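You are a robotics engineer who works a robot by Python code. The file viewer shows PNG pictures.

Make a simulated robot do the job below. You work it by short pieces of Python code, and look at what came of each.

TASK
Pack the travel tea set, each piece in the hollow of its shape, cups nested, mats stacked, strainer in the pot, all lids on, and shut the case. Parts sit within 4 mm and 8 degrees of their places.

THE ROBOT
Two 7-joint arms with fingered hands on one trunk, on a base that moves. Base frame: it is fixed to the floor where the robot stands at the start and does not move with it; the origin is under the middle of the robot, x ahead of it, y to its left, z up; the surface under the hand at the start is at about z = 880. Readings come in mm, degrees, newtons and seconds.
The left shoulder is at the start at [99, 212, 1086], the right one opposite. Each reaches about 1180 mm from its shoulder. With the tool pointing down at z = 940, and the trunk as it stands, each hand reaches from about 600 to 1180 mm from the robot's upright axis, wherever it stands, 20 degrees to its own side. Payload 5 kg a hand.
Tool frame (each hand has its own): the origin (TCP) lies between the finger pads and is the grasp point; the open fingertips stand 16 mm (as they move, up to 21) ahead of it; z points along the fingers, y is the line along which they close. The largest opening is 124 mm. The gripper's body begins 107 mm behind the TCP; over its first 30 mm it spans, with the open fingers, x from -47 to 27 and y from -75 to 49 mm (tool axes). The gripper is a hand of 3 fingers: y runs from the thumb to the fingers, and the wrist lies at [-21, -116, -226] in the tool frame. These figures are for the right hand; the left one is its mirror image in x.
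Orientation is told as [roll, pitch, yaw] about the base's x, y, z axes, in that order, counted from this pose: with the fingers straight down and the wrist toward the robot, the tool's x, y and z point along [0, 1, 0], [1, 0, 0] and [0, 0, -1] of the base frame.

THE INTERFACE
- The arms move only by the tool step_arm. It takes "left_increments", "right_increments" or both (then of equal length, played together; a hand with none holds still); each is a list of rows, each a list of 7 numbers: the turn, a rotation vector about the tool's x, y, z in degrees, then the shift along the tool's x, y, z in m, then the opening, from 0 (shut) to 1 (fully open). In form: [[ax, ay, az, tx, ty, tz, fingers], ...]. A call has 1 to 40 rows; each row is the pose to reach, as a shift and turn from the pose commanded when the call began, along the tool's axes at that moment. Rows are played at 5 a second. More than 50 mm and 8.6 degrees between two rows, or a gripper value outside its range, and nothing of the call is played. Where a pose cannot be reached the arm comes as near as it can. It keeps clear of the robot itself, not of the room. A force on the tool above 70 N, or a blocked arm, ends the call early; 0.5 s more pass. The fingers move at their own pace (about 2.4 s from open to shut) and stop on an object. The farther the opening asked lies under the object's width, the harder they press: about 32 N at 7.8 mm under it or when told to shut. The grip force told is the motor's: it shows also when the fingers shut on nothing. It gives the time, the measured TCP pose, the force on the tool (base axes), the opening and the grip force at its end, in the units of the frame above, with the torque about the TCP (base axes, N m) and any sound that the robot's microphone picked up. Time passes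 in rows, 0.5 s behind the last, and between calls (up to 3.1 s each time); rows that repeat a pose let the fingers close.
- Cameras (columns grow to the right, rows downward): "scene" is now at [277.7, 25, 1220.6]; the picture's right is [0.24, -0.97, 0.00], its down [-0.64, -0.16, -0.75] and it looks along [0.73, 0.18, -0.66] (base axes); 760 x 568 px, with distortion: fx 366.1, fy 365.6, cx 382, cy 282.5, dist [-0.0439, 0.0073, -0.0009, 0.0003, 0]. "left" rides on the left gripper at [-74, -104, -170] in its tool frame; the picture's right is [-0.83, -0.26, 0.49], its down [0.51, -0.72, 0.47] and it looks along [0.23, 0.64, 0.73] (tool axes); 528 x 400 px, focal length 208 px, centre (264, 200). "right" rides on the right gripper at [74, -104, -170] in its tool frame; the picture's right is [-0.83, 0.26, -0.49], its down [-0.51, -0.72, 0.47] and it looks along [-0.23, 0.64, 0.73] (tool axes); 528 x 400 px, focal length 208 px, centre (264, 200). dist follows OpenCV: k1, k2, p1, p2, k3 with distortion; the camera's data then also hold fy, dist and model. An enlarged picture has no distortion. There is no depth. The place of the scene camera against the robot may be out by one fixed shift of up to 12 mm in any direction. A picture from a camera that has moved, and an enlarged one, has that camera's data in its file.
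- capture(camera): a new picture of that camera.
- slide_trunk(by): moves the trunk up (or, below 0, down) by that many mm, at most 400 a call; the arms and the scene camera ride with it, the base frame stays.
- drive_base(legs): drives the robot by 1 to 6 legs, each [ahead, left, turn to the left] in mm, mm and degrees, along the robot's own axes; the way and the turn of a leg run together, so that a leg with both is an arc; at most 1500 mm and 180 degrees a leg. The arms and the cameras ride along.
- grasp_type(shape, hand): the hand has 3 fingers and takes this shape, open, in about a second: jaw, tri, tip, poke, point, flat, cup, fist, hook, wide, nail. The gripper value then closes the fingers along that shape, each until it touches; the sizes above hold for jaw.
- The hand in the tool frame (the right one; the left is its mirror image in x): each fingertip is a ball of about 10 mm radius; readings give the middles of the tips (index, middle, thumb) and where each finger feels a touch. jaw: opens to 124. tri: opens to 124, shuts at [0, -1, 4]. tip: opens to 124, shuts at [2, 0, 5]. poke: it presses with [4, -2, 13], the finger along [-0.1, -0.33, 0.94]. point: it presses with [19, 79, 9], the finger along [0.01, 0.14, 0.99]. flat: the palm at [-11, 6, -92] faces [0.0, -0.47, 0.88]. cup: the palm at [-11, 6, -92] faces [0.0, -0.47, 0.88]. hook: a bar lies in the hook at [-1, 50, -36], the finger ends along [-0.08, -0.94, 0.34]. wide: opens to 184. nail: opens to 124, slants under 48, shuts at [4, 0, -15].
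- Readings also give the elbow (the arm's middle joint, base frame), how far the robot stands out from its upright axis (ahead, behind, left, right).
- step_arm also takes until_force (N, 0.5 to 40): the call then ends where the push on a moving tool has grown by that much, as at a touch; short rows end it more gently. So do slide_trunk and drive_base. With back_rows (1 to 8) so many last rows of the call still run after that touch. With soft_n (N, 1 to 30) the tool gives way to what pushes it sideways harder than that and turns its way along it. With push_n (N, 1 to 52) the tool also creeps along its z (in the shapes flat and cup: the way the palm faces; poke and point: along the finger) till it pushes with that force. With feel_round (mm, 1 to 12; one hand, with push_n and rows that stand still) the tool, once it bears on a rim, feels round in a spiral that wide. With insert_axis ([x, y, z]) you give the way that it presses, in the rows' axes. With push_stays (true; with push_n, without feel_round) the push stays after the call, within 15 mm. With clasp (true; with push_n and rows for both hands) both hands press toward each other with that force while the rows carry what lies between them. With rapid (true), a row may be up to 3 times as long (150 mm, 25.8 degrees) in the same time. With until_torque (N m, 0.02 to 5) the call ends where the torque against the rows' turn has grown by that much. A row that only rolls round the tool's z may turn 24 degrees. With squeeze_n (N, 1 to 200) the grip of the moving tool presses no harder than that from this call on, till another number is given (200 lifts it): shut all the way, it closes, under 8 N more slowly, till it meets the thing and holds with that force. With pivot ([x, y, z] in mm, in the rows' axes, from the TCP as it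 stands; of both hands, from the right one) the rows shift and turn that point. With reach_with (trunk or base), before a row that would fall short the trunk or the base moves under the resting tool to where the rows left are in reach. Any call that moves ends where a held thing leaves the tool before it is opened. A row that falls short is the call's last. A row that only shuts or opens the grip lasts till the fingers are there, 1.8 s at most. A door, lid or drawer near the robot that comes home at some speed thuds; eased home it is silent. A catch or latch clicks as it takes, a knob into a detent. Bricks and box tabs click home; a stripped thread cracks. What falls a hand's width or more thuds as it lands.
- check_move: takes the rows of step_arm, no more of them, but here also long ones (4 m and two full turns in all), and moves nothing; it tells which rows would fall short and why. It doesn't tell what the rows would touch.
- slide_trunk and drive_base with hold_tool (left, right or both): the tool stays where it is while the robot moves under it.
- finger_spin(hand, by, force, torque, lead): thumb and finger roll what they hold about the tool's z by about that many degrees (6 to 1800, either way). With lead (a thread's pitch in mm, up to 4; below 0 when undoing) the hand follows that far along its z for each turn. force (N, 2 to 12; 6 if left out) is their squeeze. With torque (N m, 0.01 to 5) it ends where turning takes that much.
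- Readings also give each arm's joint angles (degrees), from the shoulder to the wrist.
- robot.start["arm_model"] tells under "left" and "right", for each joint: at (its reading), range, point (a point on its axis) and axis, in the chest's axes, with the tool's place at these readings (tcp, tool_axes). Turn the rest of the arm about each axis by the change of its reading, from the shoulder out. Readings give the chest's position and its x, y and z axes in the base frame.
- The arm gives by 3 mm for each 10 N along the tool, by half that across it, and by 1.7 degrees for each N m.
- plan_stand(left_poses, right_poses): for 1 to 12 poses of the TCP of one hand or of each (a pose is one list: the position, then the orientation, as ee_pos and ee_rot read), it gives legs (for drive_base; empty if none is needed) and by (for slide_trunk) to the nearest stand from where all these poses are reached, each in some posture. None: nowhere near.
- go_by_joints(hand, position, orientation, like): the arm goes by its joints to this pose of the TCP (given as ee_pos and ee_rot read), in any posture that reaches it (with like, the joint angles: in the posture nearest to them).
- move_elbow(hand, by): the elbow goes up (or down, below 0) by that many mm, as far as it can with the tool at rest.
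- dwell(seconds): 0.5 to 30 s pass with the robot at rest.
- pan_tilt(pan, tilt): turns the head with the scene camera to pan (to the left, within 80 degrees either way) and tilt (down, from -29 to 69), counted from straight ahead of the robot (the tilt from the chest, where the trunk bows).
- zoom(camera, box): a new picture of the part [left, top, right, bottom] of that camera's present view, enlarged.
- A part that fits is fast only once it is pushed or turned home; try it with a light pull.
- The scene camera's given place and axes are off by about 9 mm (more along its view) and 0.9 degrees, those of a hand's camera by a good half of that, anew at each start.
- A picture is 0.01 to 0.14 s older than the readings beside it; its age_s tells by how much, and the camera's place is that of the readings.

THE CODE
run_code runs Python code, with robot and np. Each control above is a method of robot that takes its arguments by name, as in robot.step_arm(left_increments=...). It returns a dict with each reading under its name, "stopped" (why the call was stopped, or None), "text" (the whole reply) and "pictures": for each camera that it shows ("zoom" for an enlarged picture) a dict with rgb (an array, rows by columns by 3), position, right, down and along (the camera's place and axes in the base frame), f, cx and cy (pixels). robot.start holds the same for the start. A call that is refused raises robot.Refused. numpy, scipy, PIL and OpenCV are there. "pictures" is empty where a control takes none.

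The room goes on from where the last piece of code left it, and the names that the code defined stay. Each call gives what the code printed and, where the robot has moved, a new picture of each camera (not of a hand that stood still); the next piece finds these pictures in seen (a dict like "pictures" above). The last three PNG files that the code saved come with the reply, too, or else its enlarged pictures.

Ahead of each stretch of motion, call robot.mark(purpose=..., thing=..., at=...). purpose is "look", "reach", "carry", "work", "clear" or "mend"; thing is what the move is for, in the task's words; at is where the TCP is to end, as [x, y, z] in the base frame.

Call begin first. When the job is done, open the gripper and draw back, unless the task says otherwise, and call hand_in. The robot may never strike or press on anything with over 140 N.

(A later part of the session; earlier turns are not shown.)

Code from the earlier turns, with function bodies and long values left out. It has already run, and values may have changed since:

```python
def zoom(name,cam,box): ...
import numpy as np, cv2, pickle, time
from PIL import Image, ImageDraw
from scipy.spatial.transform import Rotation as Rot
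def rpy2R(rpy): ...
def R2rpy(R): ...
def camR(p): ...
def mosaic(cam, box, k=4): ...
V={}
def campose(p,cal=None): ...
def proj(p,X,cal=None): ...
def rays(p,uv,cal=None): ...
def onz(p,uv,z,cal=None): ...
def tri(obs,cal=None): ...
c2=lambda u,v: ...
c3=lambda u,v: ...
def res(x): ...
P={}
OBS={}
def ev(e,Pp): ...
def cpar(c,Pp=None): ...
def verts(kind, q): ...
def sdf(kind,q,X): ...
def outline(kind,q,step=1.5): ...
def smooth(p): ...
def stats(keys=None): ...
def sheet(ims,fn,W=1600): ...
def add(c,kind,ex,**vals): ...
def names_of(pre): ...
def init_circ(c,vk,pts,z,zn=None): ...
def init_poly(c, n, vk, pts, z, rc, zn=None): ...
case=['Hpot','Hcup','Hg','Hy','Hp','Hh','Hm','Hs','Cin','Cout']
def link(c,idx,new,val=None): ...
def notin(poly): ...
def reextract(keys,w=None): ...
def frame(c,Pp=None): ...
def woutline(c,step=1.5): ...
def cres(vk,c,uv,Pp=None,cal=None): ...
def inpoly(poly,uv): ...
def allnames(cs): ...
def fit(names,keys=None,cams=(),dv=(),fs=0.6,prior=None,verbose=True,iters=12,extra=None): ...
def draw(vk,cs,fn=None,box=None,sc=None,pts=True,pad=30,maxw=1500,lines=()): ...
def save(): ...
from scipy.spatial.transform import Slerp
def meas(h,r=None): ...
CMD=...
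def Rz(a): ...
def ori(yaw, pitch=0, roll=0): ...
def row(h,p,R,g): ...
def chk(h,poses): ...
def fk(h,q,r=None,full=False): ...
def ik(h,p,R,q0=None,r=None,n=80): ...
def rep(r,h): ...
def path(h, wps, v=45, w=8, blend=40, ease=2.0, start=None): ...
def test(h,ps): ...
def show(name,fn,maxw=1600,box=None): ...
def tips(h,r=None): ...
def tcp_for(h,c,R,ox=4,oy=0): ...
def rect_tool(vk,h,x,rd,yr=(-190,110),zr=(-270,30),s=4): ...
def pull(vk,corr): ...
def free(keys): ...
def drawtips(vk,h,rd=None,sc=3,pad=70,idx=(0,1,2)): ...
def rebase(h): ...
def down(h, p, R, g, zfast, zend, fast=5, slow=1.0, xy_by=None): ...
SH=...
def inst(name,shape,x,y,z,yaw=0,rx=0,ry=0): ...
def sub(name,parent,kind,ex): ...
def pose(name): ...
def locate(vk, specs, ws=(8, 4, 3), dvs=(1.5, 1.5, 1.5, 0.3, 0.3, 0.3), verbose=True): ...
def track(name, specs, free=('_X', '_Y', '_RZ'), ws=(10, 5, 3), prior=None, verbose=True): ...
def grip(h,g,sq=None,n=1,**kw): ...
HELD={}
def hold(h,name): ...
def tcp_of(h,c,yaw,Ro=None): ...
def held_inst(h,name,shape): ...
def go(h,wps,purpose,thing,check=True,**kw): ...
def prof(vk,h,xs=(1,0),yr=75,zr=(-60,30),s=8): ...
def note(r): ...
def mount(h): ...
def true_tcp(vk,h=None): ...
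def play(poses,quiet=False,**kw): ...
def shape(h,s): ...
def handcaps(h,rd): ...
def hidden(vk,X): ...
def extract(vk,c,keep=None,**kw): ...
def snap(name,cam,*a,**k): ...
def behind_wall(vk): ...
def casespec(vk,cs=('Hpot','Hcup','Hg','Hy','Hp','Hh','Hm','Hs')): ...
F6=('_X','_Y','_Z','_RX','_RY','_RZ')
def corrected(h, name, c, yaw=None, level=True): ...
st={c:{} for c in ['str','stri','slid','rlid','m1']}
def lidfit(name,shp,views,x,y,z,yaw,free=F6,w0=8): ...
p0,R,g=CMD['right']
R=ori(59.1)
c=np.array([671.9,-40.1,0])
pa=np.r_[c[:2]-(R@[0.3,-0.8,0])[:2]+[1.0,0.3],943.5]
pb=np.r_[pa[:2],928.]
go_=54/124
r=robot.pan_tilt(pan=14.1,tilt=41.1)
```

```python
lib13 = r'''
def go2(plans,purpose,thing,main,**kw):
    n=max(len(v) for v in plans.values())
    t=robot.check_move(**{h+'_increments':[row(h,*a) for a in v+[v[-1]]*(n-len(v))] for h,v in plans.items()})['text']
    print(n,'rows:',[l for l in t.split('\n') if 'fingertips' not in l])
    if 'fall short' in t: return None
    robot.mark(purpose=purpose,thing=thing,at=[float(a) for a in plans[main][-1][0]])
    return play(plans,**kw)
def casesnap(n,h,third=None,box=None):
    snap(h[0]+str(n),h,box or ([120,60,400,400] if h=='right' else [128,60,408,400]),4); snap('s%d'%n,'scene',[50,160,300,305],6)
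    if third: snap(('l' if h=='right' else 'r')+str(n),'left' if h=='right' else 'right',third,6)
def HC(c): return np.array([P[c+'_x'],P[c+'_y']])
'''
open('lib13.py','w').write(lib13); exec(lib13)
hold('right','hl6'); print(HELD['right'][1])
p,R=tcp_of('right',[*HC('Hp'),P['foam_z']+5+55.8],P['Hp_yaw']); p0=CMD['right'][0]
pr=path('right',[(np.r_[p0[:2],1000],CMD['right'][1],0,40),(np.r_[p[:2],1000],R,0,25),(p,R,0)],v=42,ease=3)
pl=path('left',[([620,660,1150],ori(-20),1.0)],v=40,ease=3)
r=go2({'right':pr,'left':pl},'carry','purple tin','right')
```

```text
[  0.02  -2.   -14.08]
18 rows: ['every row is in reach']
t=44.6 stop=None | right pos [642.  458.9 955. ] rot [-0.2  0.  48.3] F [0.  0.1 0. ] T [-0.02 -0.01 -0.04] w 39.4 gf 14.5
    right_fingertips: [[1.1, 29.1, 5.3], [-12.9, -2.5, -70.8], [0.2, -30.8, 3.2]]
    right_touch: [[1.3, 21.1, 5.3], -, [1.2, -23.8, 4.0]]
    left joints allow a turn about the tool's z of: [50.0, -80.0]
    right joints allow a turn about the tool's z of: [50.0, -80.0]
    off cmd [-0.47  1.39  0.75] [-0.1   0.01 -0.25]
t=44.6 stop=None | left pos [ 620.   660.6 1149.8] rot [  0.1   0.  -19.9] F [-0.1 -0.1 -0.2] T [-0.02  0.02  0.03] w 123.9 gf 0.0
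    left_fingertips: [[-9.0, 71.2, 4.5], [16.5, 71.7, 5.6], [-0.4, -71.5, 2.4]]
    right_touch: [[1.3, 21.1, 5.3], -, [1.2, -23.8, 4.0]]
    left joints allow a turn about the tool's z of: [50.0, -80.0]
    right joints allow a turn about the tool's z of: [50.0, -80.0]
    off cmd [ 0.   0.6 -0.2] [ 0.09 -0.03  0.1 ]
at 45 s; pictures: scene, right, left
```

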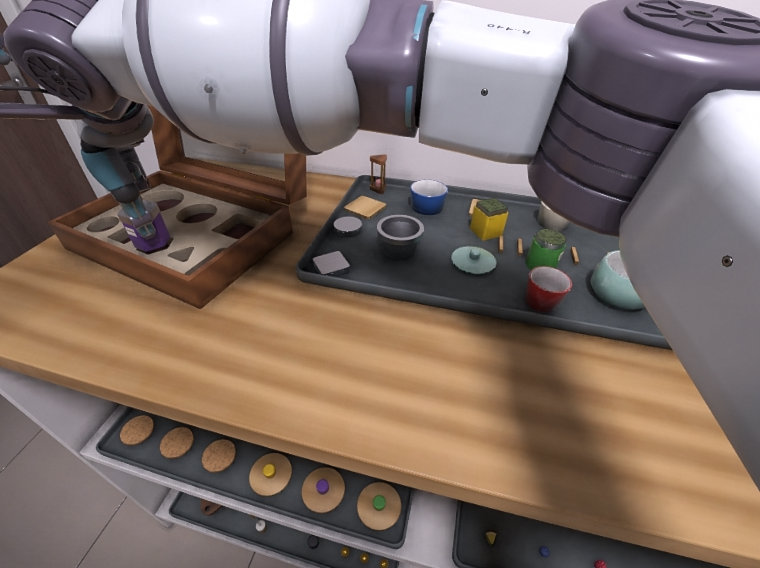

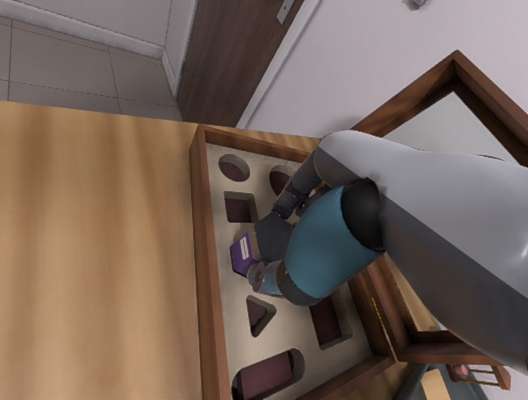

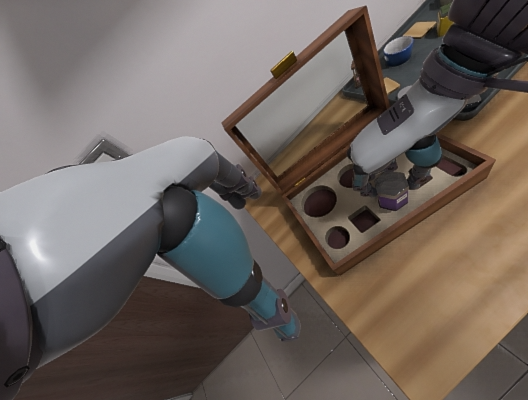

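```python
print(r['right_joint angles'],r['right_elbow'],r['chest position'])
casesnap(13,'right',third=[280,110,500,280],box=[180,110,410,400])
held_inst('right','pt1','hlid'); sub('pt1b','pt1','p6',[0,0,-55.8,'pb_a',0,'ptin_rc']); P['pb_a']=22.5
def tincaps(name,r,hgt): 
    R,t=frame(name); return [(t+R@[0,0,-r*0.3],t+R@[0,0,-hgt+r*0.3],r+1)]
for v in ('r13','s13','l13'):
    c0=V[v]['caps']; V[v]['caps']=c0+tincaps('pt1',28,56); locate(v,casespec(v),ws=(10,5,3)); V[v]['caps']=c0
sheet([draw(v,case[:-1]+['pt1','pt1b'],maxw=1100) for v in ('r13','l13')],'o1.png',W=2300); draw('s13',case[:-1]+['pt1','pt1b'],'o2.png');
```

```text
[135.4, -11.2, -88.0, 80.0, 71.9, -65.6, 48.5] [555.2, -85.6, 1160.9] [83.2, 0.7, 1097.9]
dv r13 [-1.54  1.72 -2.27 -0.    0.01  0.01] ('r13', 'Hpot') 75 med -0.29 mad 0.31 | ('r13', 'Hg') 100 med 0.01 mad 0.12 | ('r13', 'Hy') 94 med 0.02 mad 0.09 | ('r13', 'Hp') 4 med -0.02 mad 0.04 | ('r13', 'Hh') 78 med 0.22 mad 0.23 | ('r13', 'Hm') 96 med -0.24 mad 0.25 | ('r13', 'Hs') 97 med 0.12 mad 0.19 | ('r13', 'Cin') 402 med 0.06 mad 0.14 | 
dv s13 [ 0.09  0.27  0.14  0.03 -0.01  0.01] ('s13', 'Hpot') 95 med -0.33 mad 0.40 | ('s13', 'Hcup') 138 med 0.00 mad 0.26 | ('s13', 'Hg') 86 med -0.24 mad 0.28 | ('s13', 'Hy') 50 med -0.06 mad 0.08 | ('s13', 'Hp') 23 med -0.12 mad 0.23 | ('s13', 'Hh') 78 med 0.17 mad 0.22 | ('s13', 'Hm') 110 med 0.09 mad 0.25 | ('s13', 'Hs') 48 med -0.05 mad 0.15 | ('s13', 'Cin') 570 med 0.03 mad 0.10 | 
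dv l13 [ 0.33  0.98 -0.68 -0.03 -0.04 -0.07] ('l13', 'Hpot') 173 med -0.06 mad 0.14 | ('l13', 'Hcup') 52 med 0.04 mad 0.12 | ('l13', 'Hg') 100 med 0.07 mad 0.14 | ('l13', 'Hy') 112 med 0.07 mad 0.16 | ('l13', 'Hh') 30 med 0.14 mad 0.18 | ('l13', 'Hs') 69 med 0.12 mad 0.13 | ('l13', 'Cin') 473 med -0.14 mad 0.20 |
at 45 s; pictures: o1.png, o2.png
```

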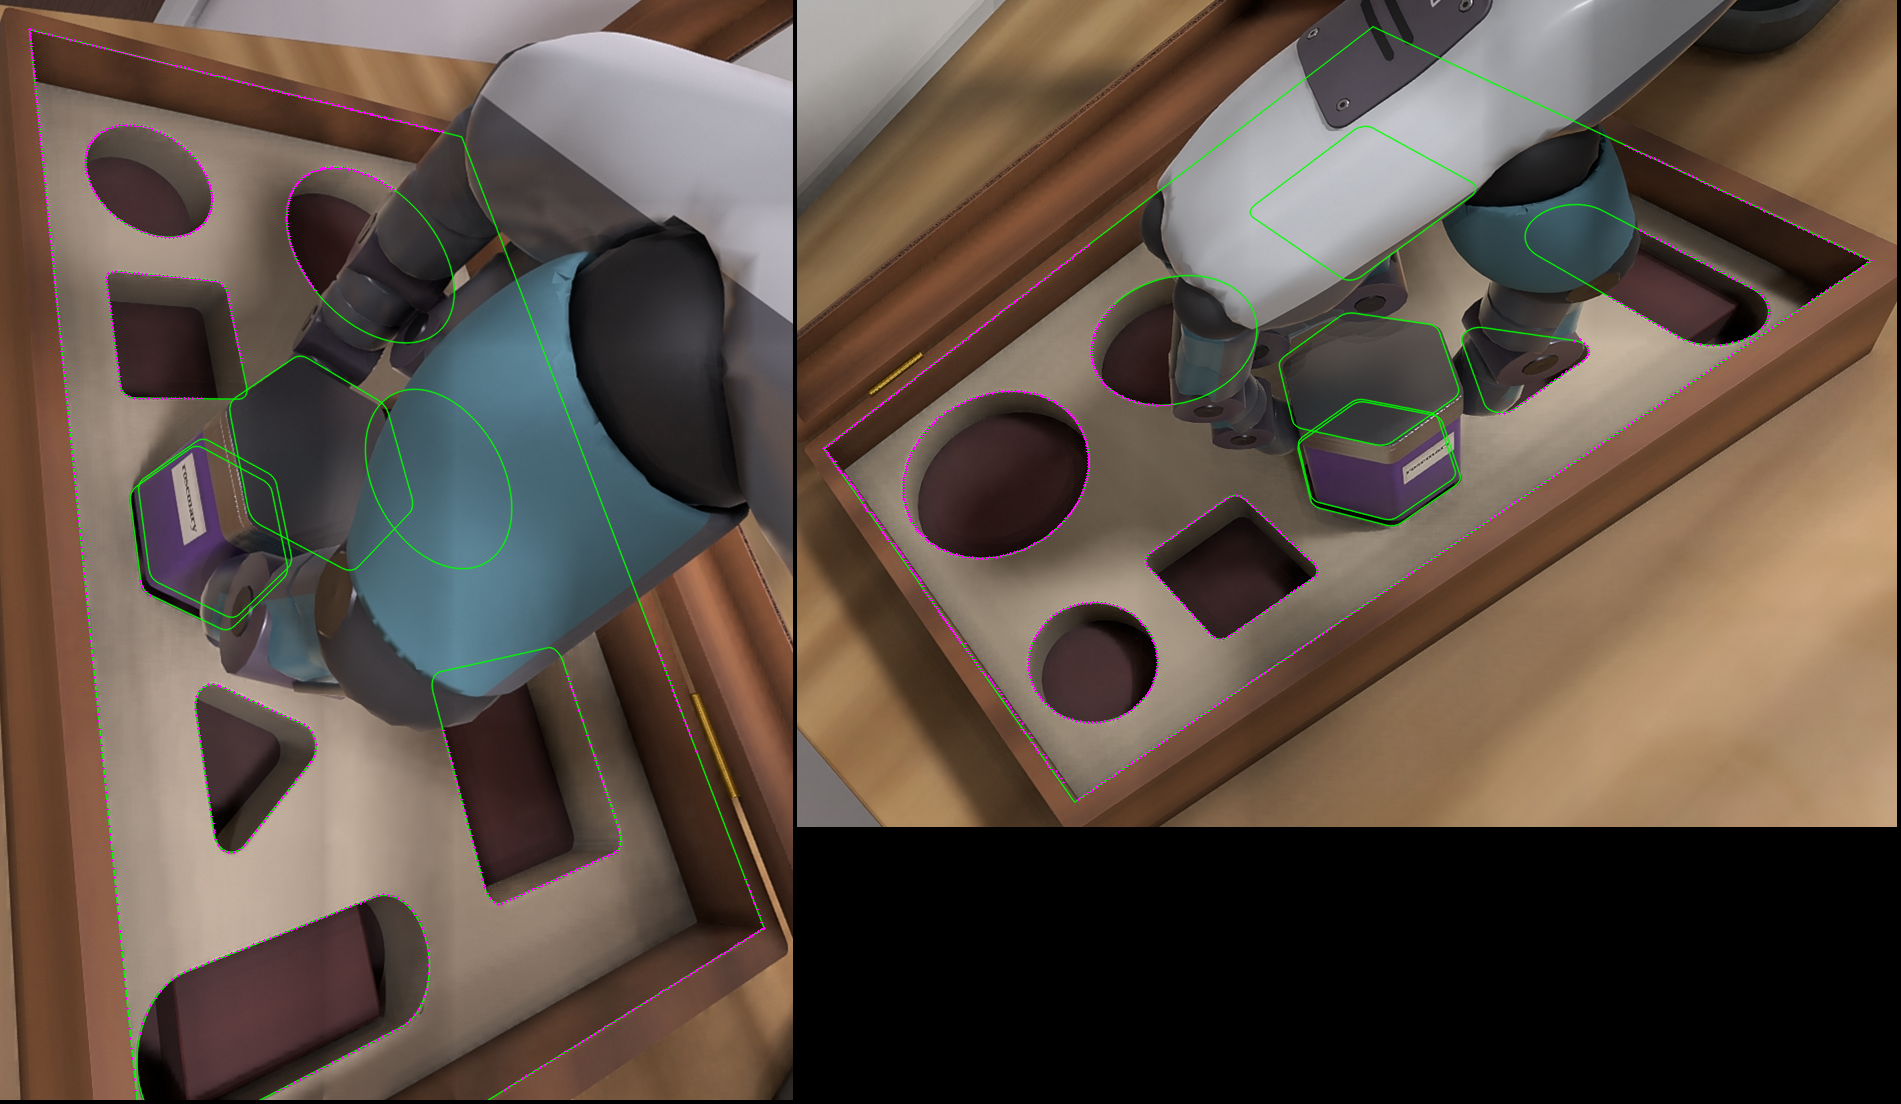

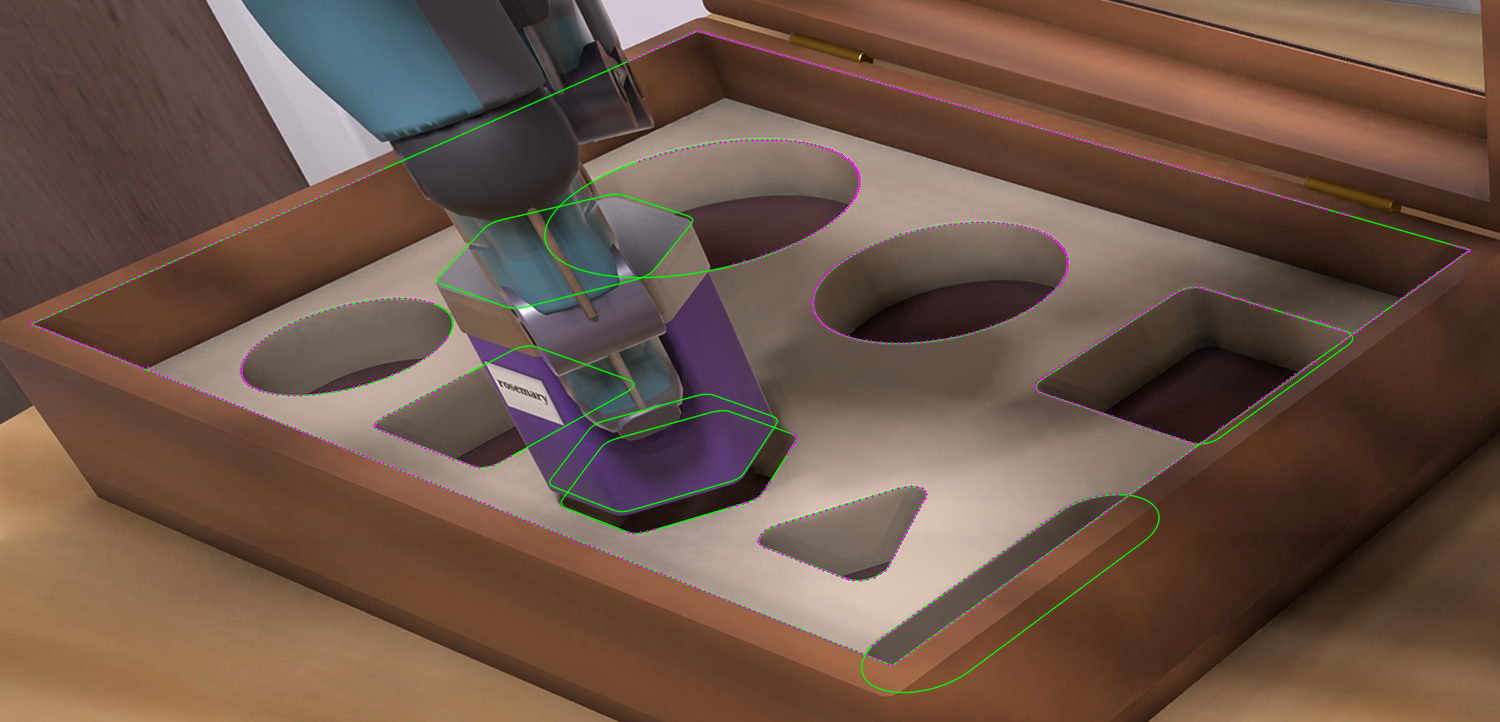

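```python
DVS=np.array([1.2,1.2,1.2,.08,.08,.08])
ck=[k for k in OBS if k[1] in case]
for v in ['s13','s10','s11','s12']: V[v]['dvs']=np.array([.4,.4,.4,.05,.05,.05])
fit([n for n in allnames(case[:-1])],[k for k in OBS if k[0] in('s0','l0','r10','r13','s13','l13')],dv=['r10','r13','s13','l13'])
VS=('r13','s13','l13')
def tinfit(name,views,w0=8,free=F6):
    f1=tuple(a for a in free if a in('_X','_Y','_Z','_RZ'))
    track(name,{**{(v,name):dict(thr=2,side='far') for v in views},**{(v,name+'b'):dict(side='near',thr=1.5) for v in views}},free=f1,ws=(w0,4,3),verbose=False)
    track(name,{**{(v,name):dict(thr=2,w=2.5) for v in views},**{(v,name+'b'):dict(side='near',thr=1.5) for v in views}},free=free,ws=(3,2))
    R,t=frame(name); print('bottom',t+R@[0,0,cpar(name+'b')[2]])
tinfit('pt1',VS); print('hollow',HC('Hp'),P['foam_z'],P['Hp_yaw'])
sheet([draw(v,['pt1','pt1b','Hp'],maxw=700) for v in VS],'o1.png',W=2300)
```

```text
Hpot_x=756.52(0.09)  Hpot_y=542.48(0.09)  foam_z=907.53(0.05)  Hpot_r=41.39(0.05)  Hcup_x=737.78(0.08)  Hcup_y=450.57(0.08)  Hcup_r=32.96(0.04)  Hg_x=666.21(0.08)  Hg_y=579.35(0.10)  Hg_r=23.97(0.04)  Hy_x=653.86(0.07)  Hy_y=518.67(0.09)  Hy_a=21.97(0.04)  Hy_yaw=78.52(0.17)  Hy_rc=4.05(0.30)  Hp_x=641.12(0.06)  Hp_y=456.04(0.08)  Hp_a=23.47(0.05)  Hp_yaw=48.48(0.28)  Hp_rc=4.36(0.66)  Hh_x=629.46(0.06)  Hh_y=399.21(0.06)  Hh_a=13.02(0.03)  Hh_yaw=48.54(0.18)  Hh_rc=5.08(0.09)  Hm_x=719.36(0.07)  Hm_y=360.50(0.07)  Hm_a=29.90(0.04)  Hm_yaw=78.48(0.14)  Hm_rc=4.88(0.41)  Hs_x=621.23(0.09)  Hs_y=348.94(0.06)  Hs_hx=40.16(0.08)  Hs_hy=13.23(0.03)  Hs_yaw=-11.44(0.09)  C_x=692.71(0.08)  C_y=459.76(0.08)  C_z=929.79(0.07)  C_hx=96.80(0.06)  C_hy=146.82(0.08)  C_yaw=-11.53(0.02)
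dv r10 [ 0.33  0.71 -0.19 -0.03  0.04  0.03]
dv r13 [-1.52  1.71 -2.24 -0.01  0.01  0.01]
dv s13 [ 0.08  0.14  0.03  0.02 -0.01  0.01]
dv l13 [ 0.21  0.89 -0.63 -0.04 -0.02 -0.06]
pt1 [639.6  457.09 968.82  -0.63   0.59  48.83] sd {'_X': 0.06, '_Y': 0.05, '_Z': 0.05, '_RX': 0.09, '_RY': 0.08, '_RZ': 0.24} ('r13', 'pt1') 56 med -0.33 mad 1.02 | ('s13', 'pt1') 59 med -0.20 mad 0.43 | ('l13', 'pt1') 84 med -0.07 mad 0.69 | ('r13', 'pt1b') 29 med 0.06 mad 0.15 | ('s13', 'pt1b') 50 med -0.00 mad 0.19 | ('l13', 'pt1b') 35 med 0.61 mad 0.61 | 
bottom [639.02 456.48 913.03]
hollow [641.12 456.04] 907.5286209995327 48.48166837229046
at 45 s; pictures: none, as the robot has not moved
```

View /workdir/runs/start0/o1.png

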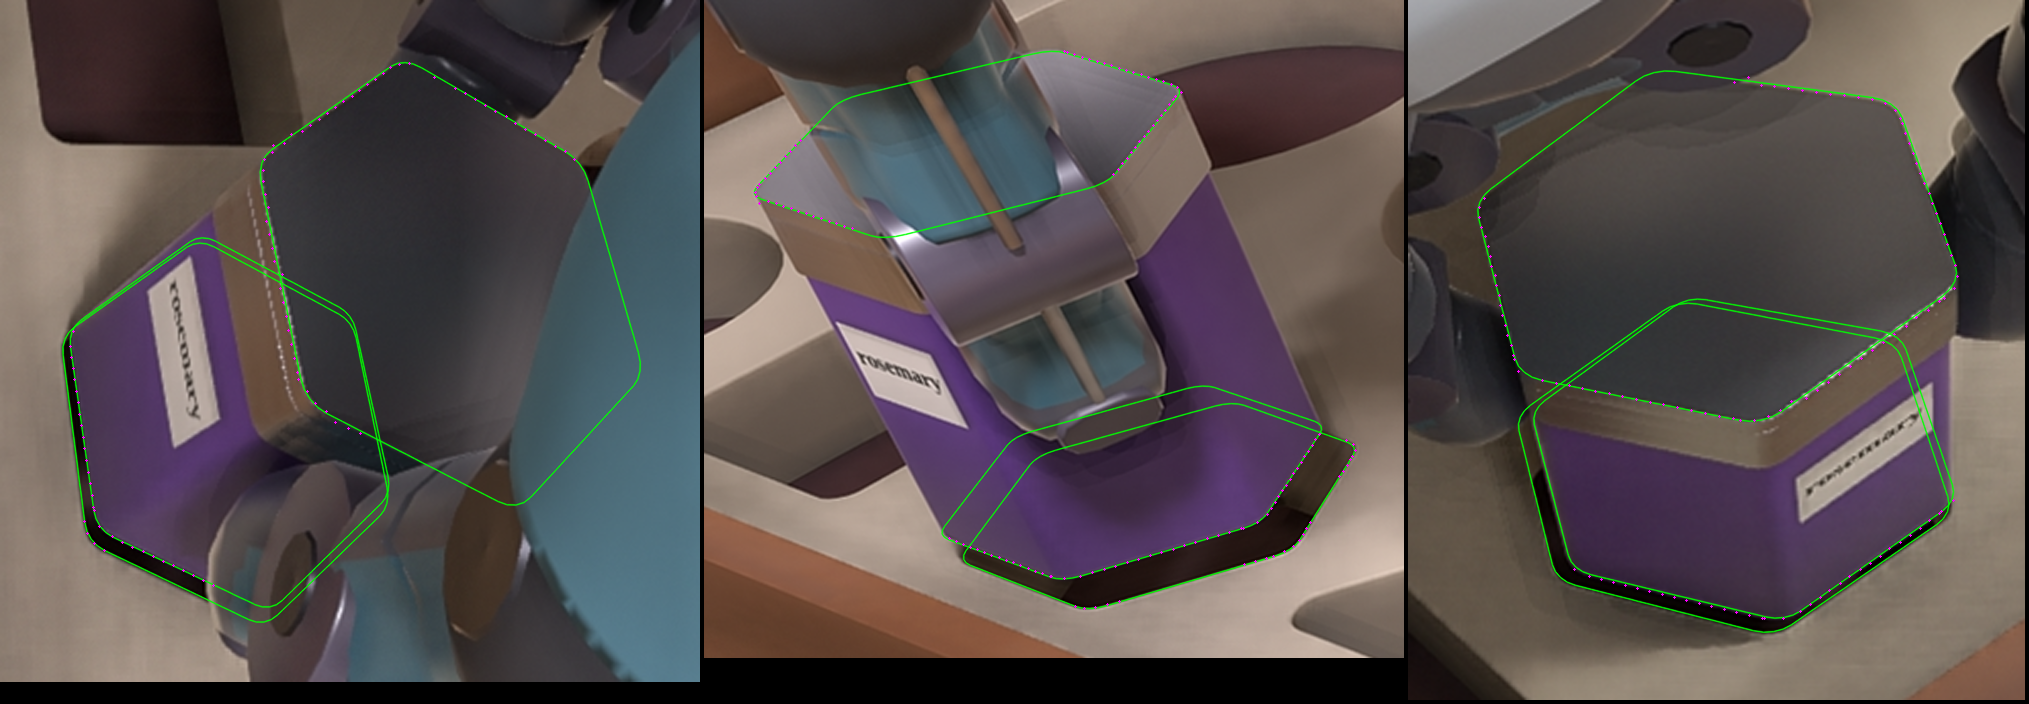

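```python
lib14 = r'''
def aim(h,name,zloc,xy,yaw=None,lev=1.0):
    # commanded pose that puts the point zloc on the held thing's axis over xy, levelled by the share lev
    Ro,to=frame(name); pc,Rc,g=CMD[h]; b=to+Ro@[0,0,zloc]
    D=Rz(0 if yaw is None else yaw-P[name+'_RZ'])@Rot.from_rotvec(lev*Rot.from_matrix(Rz(P[name+'_RZ'])@Ro.T).as_rotvec()).as_matrix()
    return np.r_[xy,b[2]]+D@(pc-b),D@Rc,b[2]
def sink(h,p,R,g,zs,n=2):
    p0,Rc,_=CMD[h]; sl=Slerp([0,1],Rot.from_matrix([Rc,R])); out=[]
    for i,dz in enumerate(zs):
        f=min(1,(i+1)/n); out.append((np.r_[p0[:2]+(np.array(p[:2])-p0[:2])*f,p[2]-dz],sl(f).as_matrix(),g))
    return out
def steps(*seg):
    z=0; out=[]
    for end,st in seg:
        if end<=z: continue
        n=int(np.ceil((end-z)/st-1e-6)); out+=list(z+(end-z)*np.arange(1,n+1)/n); z=end
    return out
'''
open('lib14.py','w').write(lib14); exec(lib14)
P['floor_z']=P['foam_z']-19.0
p,R,zb=aim('right','pt1',-55.8,HC('Hp'),48.5,0.6); gap=zb-P['foam_z']; dep=zb-P['floor_z']
ps=sink('right',p,R,0.0,steps((2,1),(gap+2,1.5),(dep-2,3),(dep+4,1)))
robot.mark(purpose='carry',thing='purple tin',at=list(p-[0,0,dep])); r=play({'right':ps},until_force=4); print(p[2]-dep)
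```

```text
t=48.5 stop=stopped in row 17 (right hand): the force on the tool changed by as much as was asked; the commanded pose now lies on the row's line, as far along as the tool got | right pos [644.1 458.6 930.3] rot [ 0.  -0.6 48.4] F [0.1 0.1 0.9] T [0.01 0.05 0.  ] w 39.2 gf 13.8
    right_fingertips: [[1.1, 29.1, 5.3], [-12.9, -2.5, -70.8], [0.2, -30.8, 3.2]]
    right_touch: [[1.3, 22.4, 4.4], -, [0.1, -22.4, 4.0]]
    right joints allow a turn about the tool's z of: [50.0, -90.0]
    stopped in row 17 (right hand): the force on the tool changed by as much as was asked; the commanded pose now lies on the row's line, as far along as the tool got
    off cmd [-0.21  1.82  0.  ] [0.11 0.12 0.18]
929.7814885245293
at 48 s; pictures: scene, right
```

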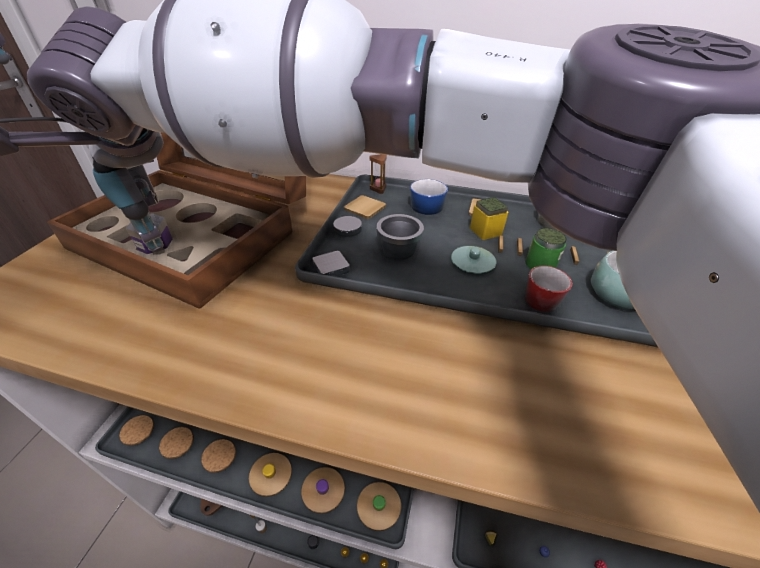

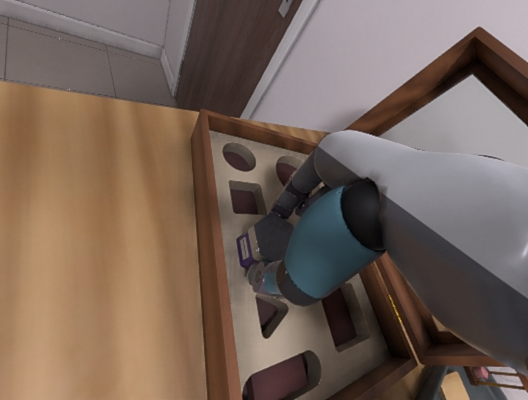

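```python
def topview(vk,z,xr,yr,s=5,step=10):
    xx,yy=np.meshgrid(np.arange(xr[1],xr[0],-1/s),np.arange(yr[1],yr[0],-1/s),indexing='ij')
    u=proj(V[vk],np.c_[xx.ravel(),yy.ravel(),np.full(xx.size,z)])-0.5
    im=cv2.remap(V[vk]['rgb'],u[:,0].reshape(xx.shape).astype(np.float32),u[:,1].reshape(xx.shape).astype(np.float32),cv2.INTER_CUBIC)
    im=np.clip((im/255.)**0.6*255,0,255).astype(np.uint8).copy()
    for x in range(int(np.ceil(xr[0]/step)*step),xr[1],step):
        a=int((xr[1]-x)*s); cv2.line(im,(0,a),(im.shape[1],a),(0,170,0),1); cv2.putText(im,str(x),(2,a-2),0,0.45,(255,255,0),1)
    for y in range(int(np.ceil(yr[0]/step)*step),yr[1],step):
        a=int((yr[1]-y)*s); cv2.line(im,(a,0),(a,im.shape[0]),(0,170,0),1); cv2.putText(im,str(y),(a+2,12),0,0.45,(255,255,0),1)
    return im
sheet([topview(v,904,(880,1010),(-405,-290),5) for v in ('r1','r2','s4')],'o1.png',W=1800)
sheet([topview(v,904,(620,740),(170,250),5) for v in ('r10','l0','s0','r0')]+[topview(v,904,(900,1010),(140,250),5) for v in ('r0','l0','s0')],'o2.png',W=1800)
sheet([topview(v,z,(570,675),(320,380),7) for v,z in (('r13',895),('l0',895),('l13',895))],'o3.png',W=1800)
print({n:round(P[n],1) for n in P if n.startswith(('sc_','m1_','m2_','m3_','m4_','hg_','pot_','teal_','grey_','blue_','red_'))})
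```

```text
{'blue_x': 900.8, 'blue_y': 77.7, 'blue_r': 34.0, 'grey_x': 906.5, 'grey_y': -149.4, 'grey_r': 30.3, 'teal_x': 934.7, 'teal_y': -254.1, 'teal_r': 23.4, 'red_x': 689.7, 'red_y': -113.9, 'red_r': 26.9, 'pot_x': 731.2, 'pot_y': -220.5, 'pot_r': 36.1, 'pot_z': 935.7, 'm1_x': 864.4, 'm1_y': 187.7, 'm1_yaw': 69.7, 'm2_x': 917.7, 'm2_y': -30.7, 'm2_yaw': 87.0, 'm3_x': 858.6, 'm3_y': -328.8, 'm3_yaw': 88.0, 'm4_x': 696.5, 'm4_y': -326.3, 'm4_yaw': 64.9, 'hg_x': 943.6, 'hg_y': 181.7, 'hg_a': 11.9, 'hg_yaw': 32.1, 'hg_rc': 5.0, 'hg_z': 953.6, 'sc_x': 931.9, 'sc_y': -339.4, 'sc_z': 903.5, 'sc_hx': 39.2, 'sc_hy': 12.3, 'sc_yaw': 51.9, 'sc_t': 3.1}
at 48 s; pictures: o1.png, o2.png, o3.png
```

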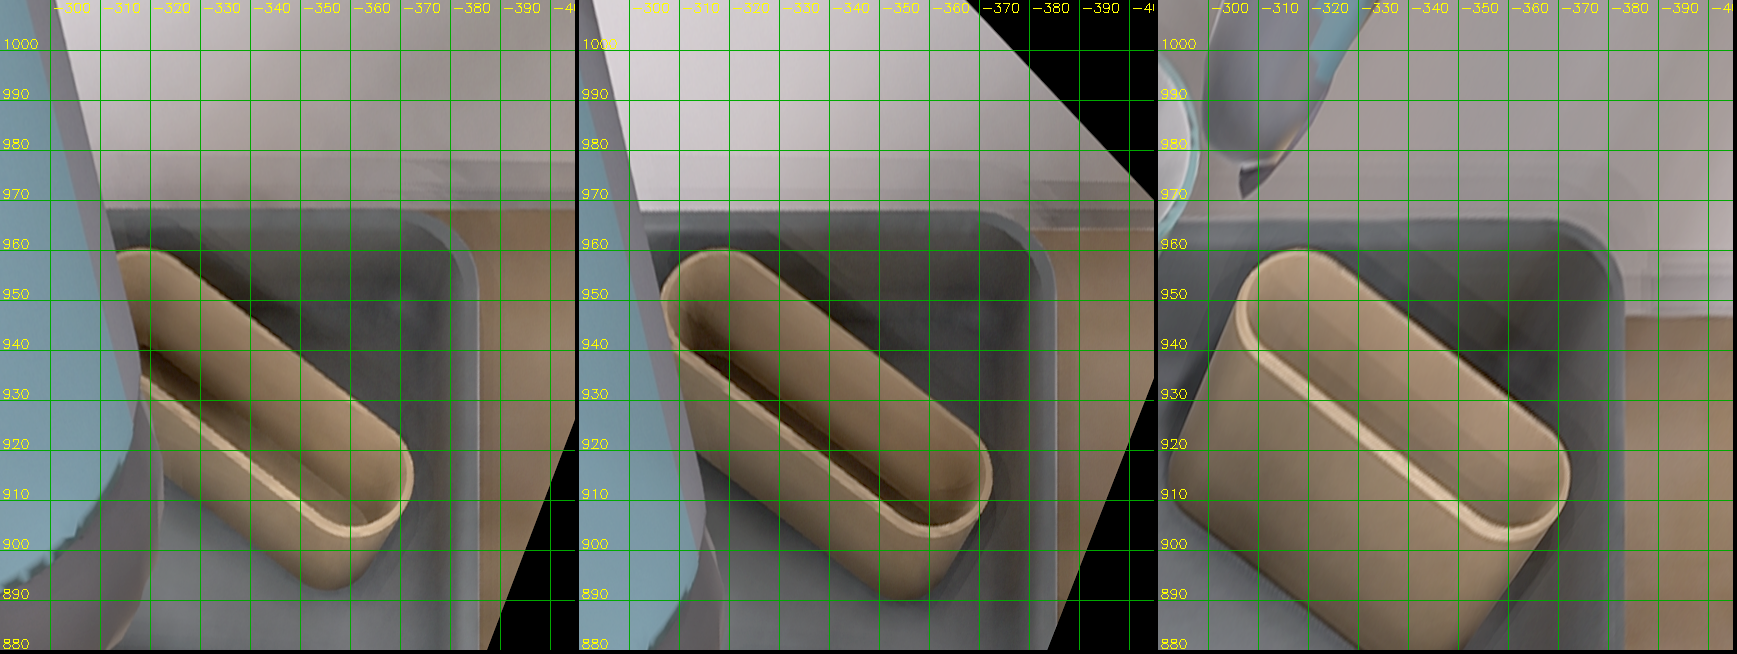

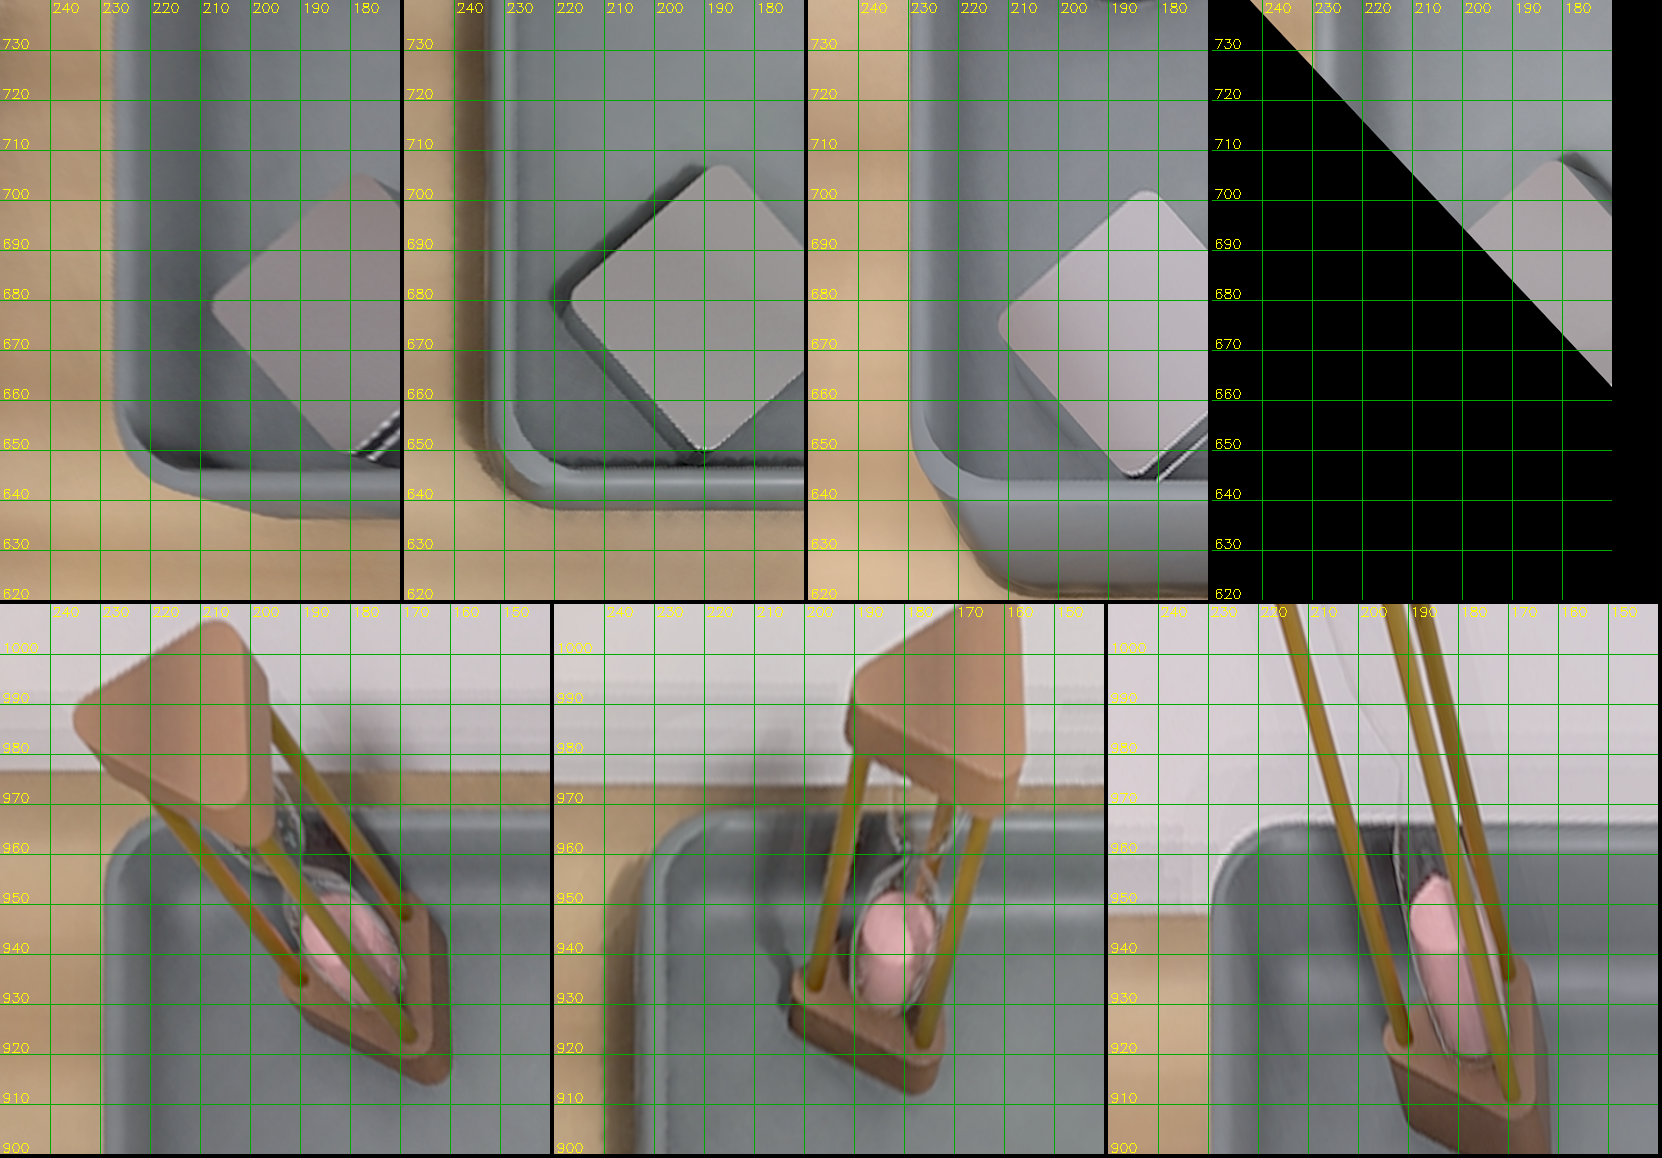

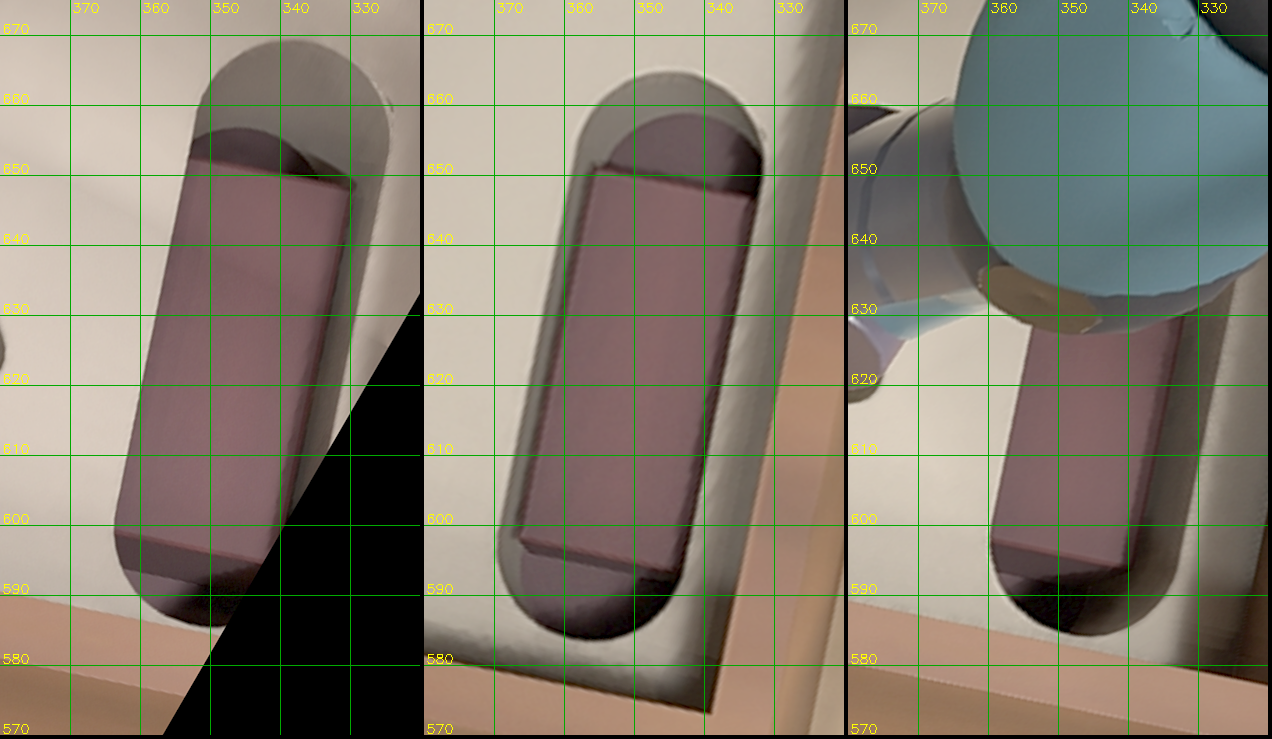

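```python
lib15 = r'''
def leave_to(h,gopen,wps,thing,nxt,hold_rows=1,zup=None,rise=30,v=45,w=8,other=None):
    # let go, rise, and go on to the next thing in one flowing move
    p0,R,_=CMD[h]; ps=[(p0,R,gopen)]*hold_rows
    ps+=path(h,[(np.r_[p0[:2],zup],R,gopen,rise)]+wps,v=v,w=w,ease=3,start=(p0,R,gopen))
    plans={h:ps}; plans.update(other or {})
    return go2(plans,'reach',nxt,h)
'''
open('lib15.py','w').write(lib15); exec(lib15); save()
R=ori(P['sc_yaw']-90); p=np.array([P['sc_x'],P['sc_y'],935.]); g=34/124
p0,Rc,_=CMD['right']
robot.mark(purpose='clear',thing='purple tin',at=list(p0+[0,0,70]))
play({'right':[(p0,Rc,53/124)]})
r=go('right',[(np.r_[p0[:2],1010],Rc,53/124,35),(np.r_[p[:2],1000],R,g,45),(p,R,g)],'reach','scoop',v=46,ease=3)
```

```text
t=50.0 stop=None | right pos [644.2 458.6 930. ] rot [ 0.  -0.6 48.4] F [ 0.1 -0.3 -0.4] T [ 0.    0.04 -0.03] w 53.0 gf 0.0
    left_mean force: [0.07, -0.02, -0.06]
    right_mean force: [-0.07, -0.18, 0.44]
    right_fingertips: [[-0.5, 36.3, 5.1], [-13.1, -3.6, -58.3], [-0.5, -38.0, 3.4]]
    right joints allow a turn about the tool's z of: [50.0, -90.0]
    off cmd [-0.11  1.82 -0.3 ] [0.11 0.12 0.18]
24 rows: every row is in reach
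t=55.3 stop=None | right pos [ 932.  -337.1  934.5] rot [  0.   -0.1 -38.2] F [ 0.2 -0.2 -0.4] T [-0.06 -0.04  0.01] w 35.2 gf 0.0
    right_fingertips: [[1.4, 27.1, 5.5], [-13.4, -4.7, -57.0], [0.2, -28.2, 3.9]]
    right joints allow a turn about the tool's z of: [100.0, -140.0]
    off cmd [ 0.05  2.33 -0.5 ] [-0.06 -0.08 -0.06]
at 55 s; pictures: scene, right
```

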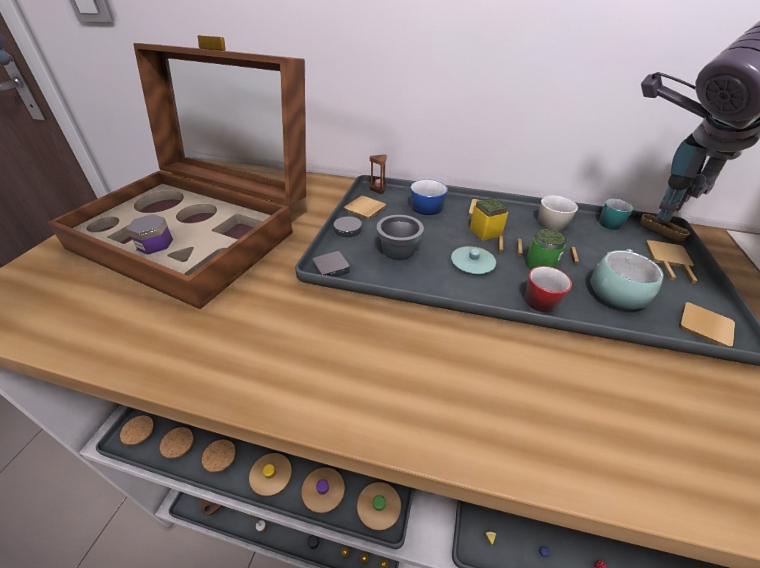

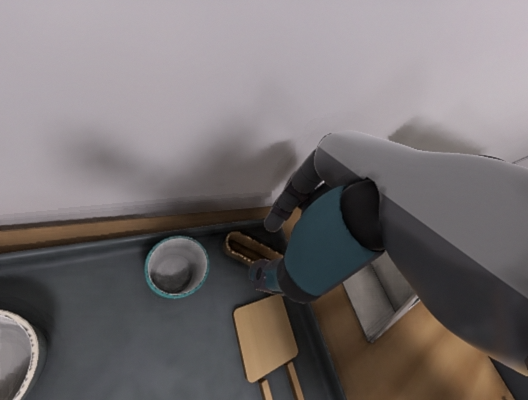

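```python
snap('r14','right',[0,200,330,400],4); snap('s14','scene',[560,50,760,300],5)
locate('r14',{'sc':{},'m3':{},'teali':dict(pol=-1),'grey':dict(side='far')})
pt,Rt=true_tcp('r14'); print(pt,R2rpy(Rt),CMD['right'][0]); print('scoop in tool',Rt.T@(np.array([P['sc_x'],P['sc_y'],P['sc_z']])-pt))
draw('r14',['sc','m3','teali','grey'],'o1.png',box=[0,0,1320,800],sc=1); show('s14','o2.png')
```

```text
dv r14 [-0.69 -0.15  0.62 -0.05 -0.14 -0.26] ('r14', 'sc') 51 med -0.24 mad 0.43 | ('r14', 'm3') 55 med 0.05 mad 0.30 | ('r14', 'teali') 25 med -0.24 mad 1.68 | 
[ 930.93 -337.89  932.92] [ -0.1    0.2  -37.96] [ 931.95 -339.43  935.  ]
scoop in tool [-0.54  1.85 29.39]
o2.png scale 1
at 55 s; pictures: o1.png, o2.png
```

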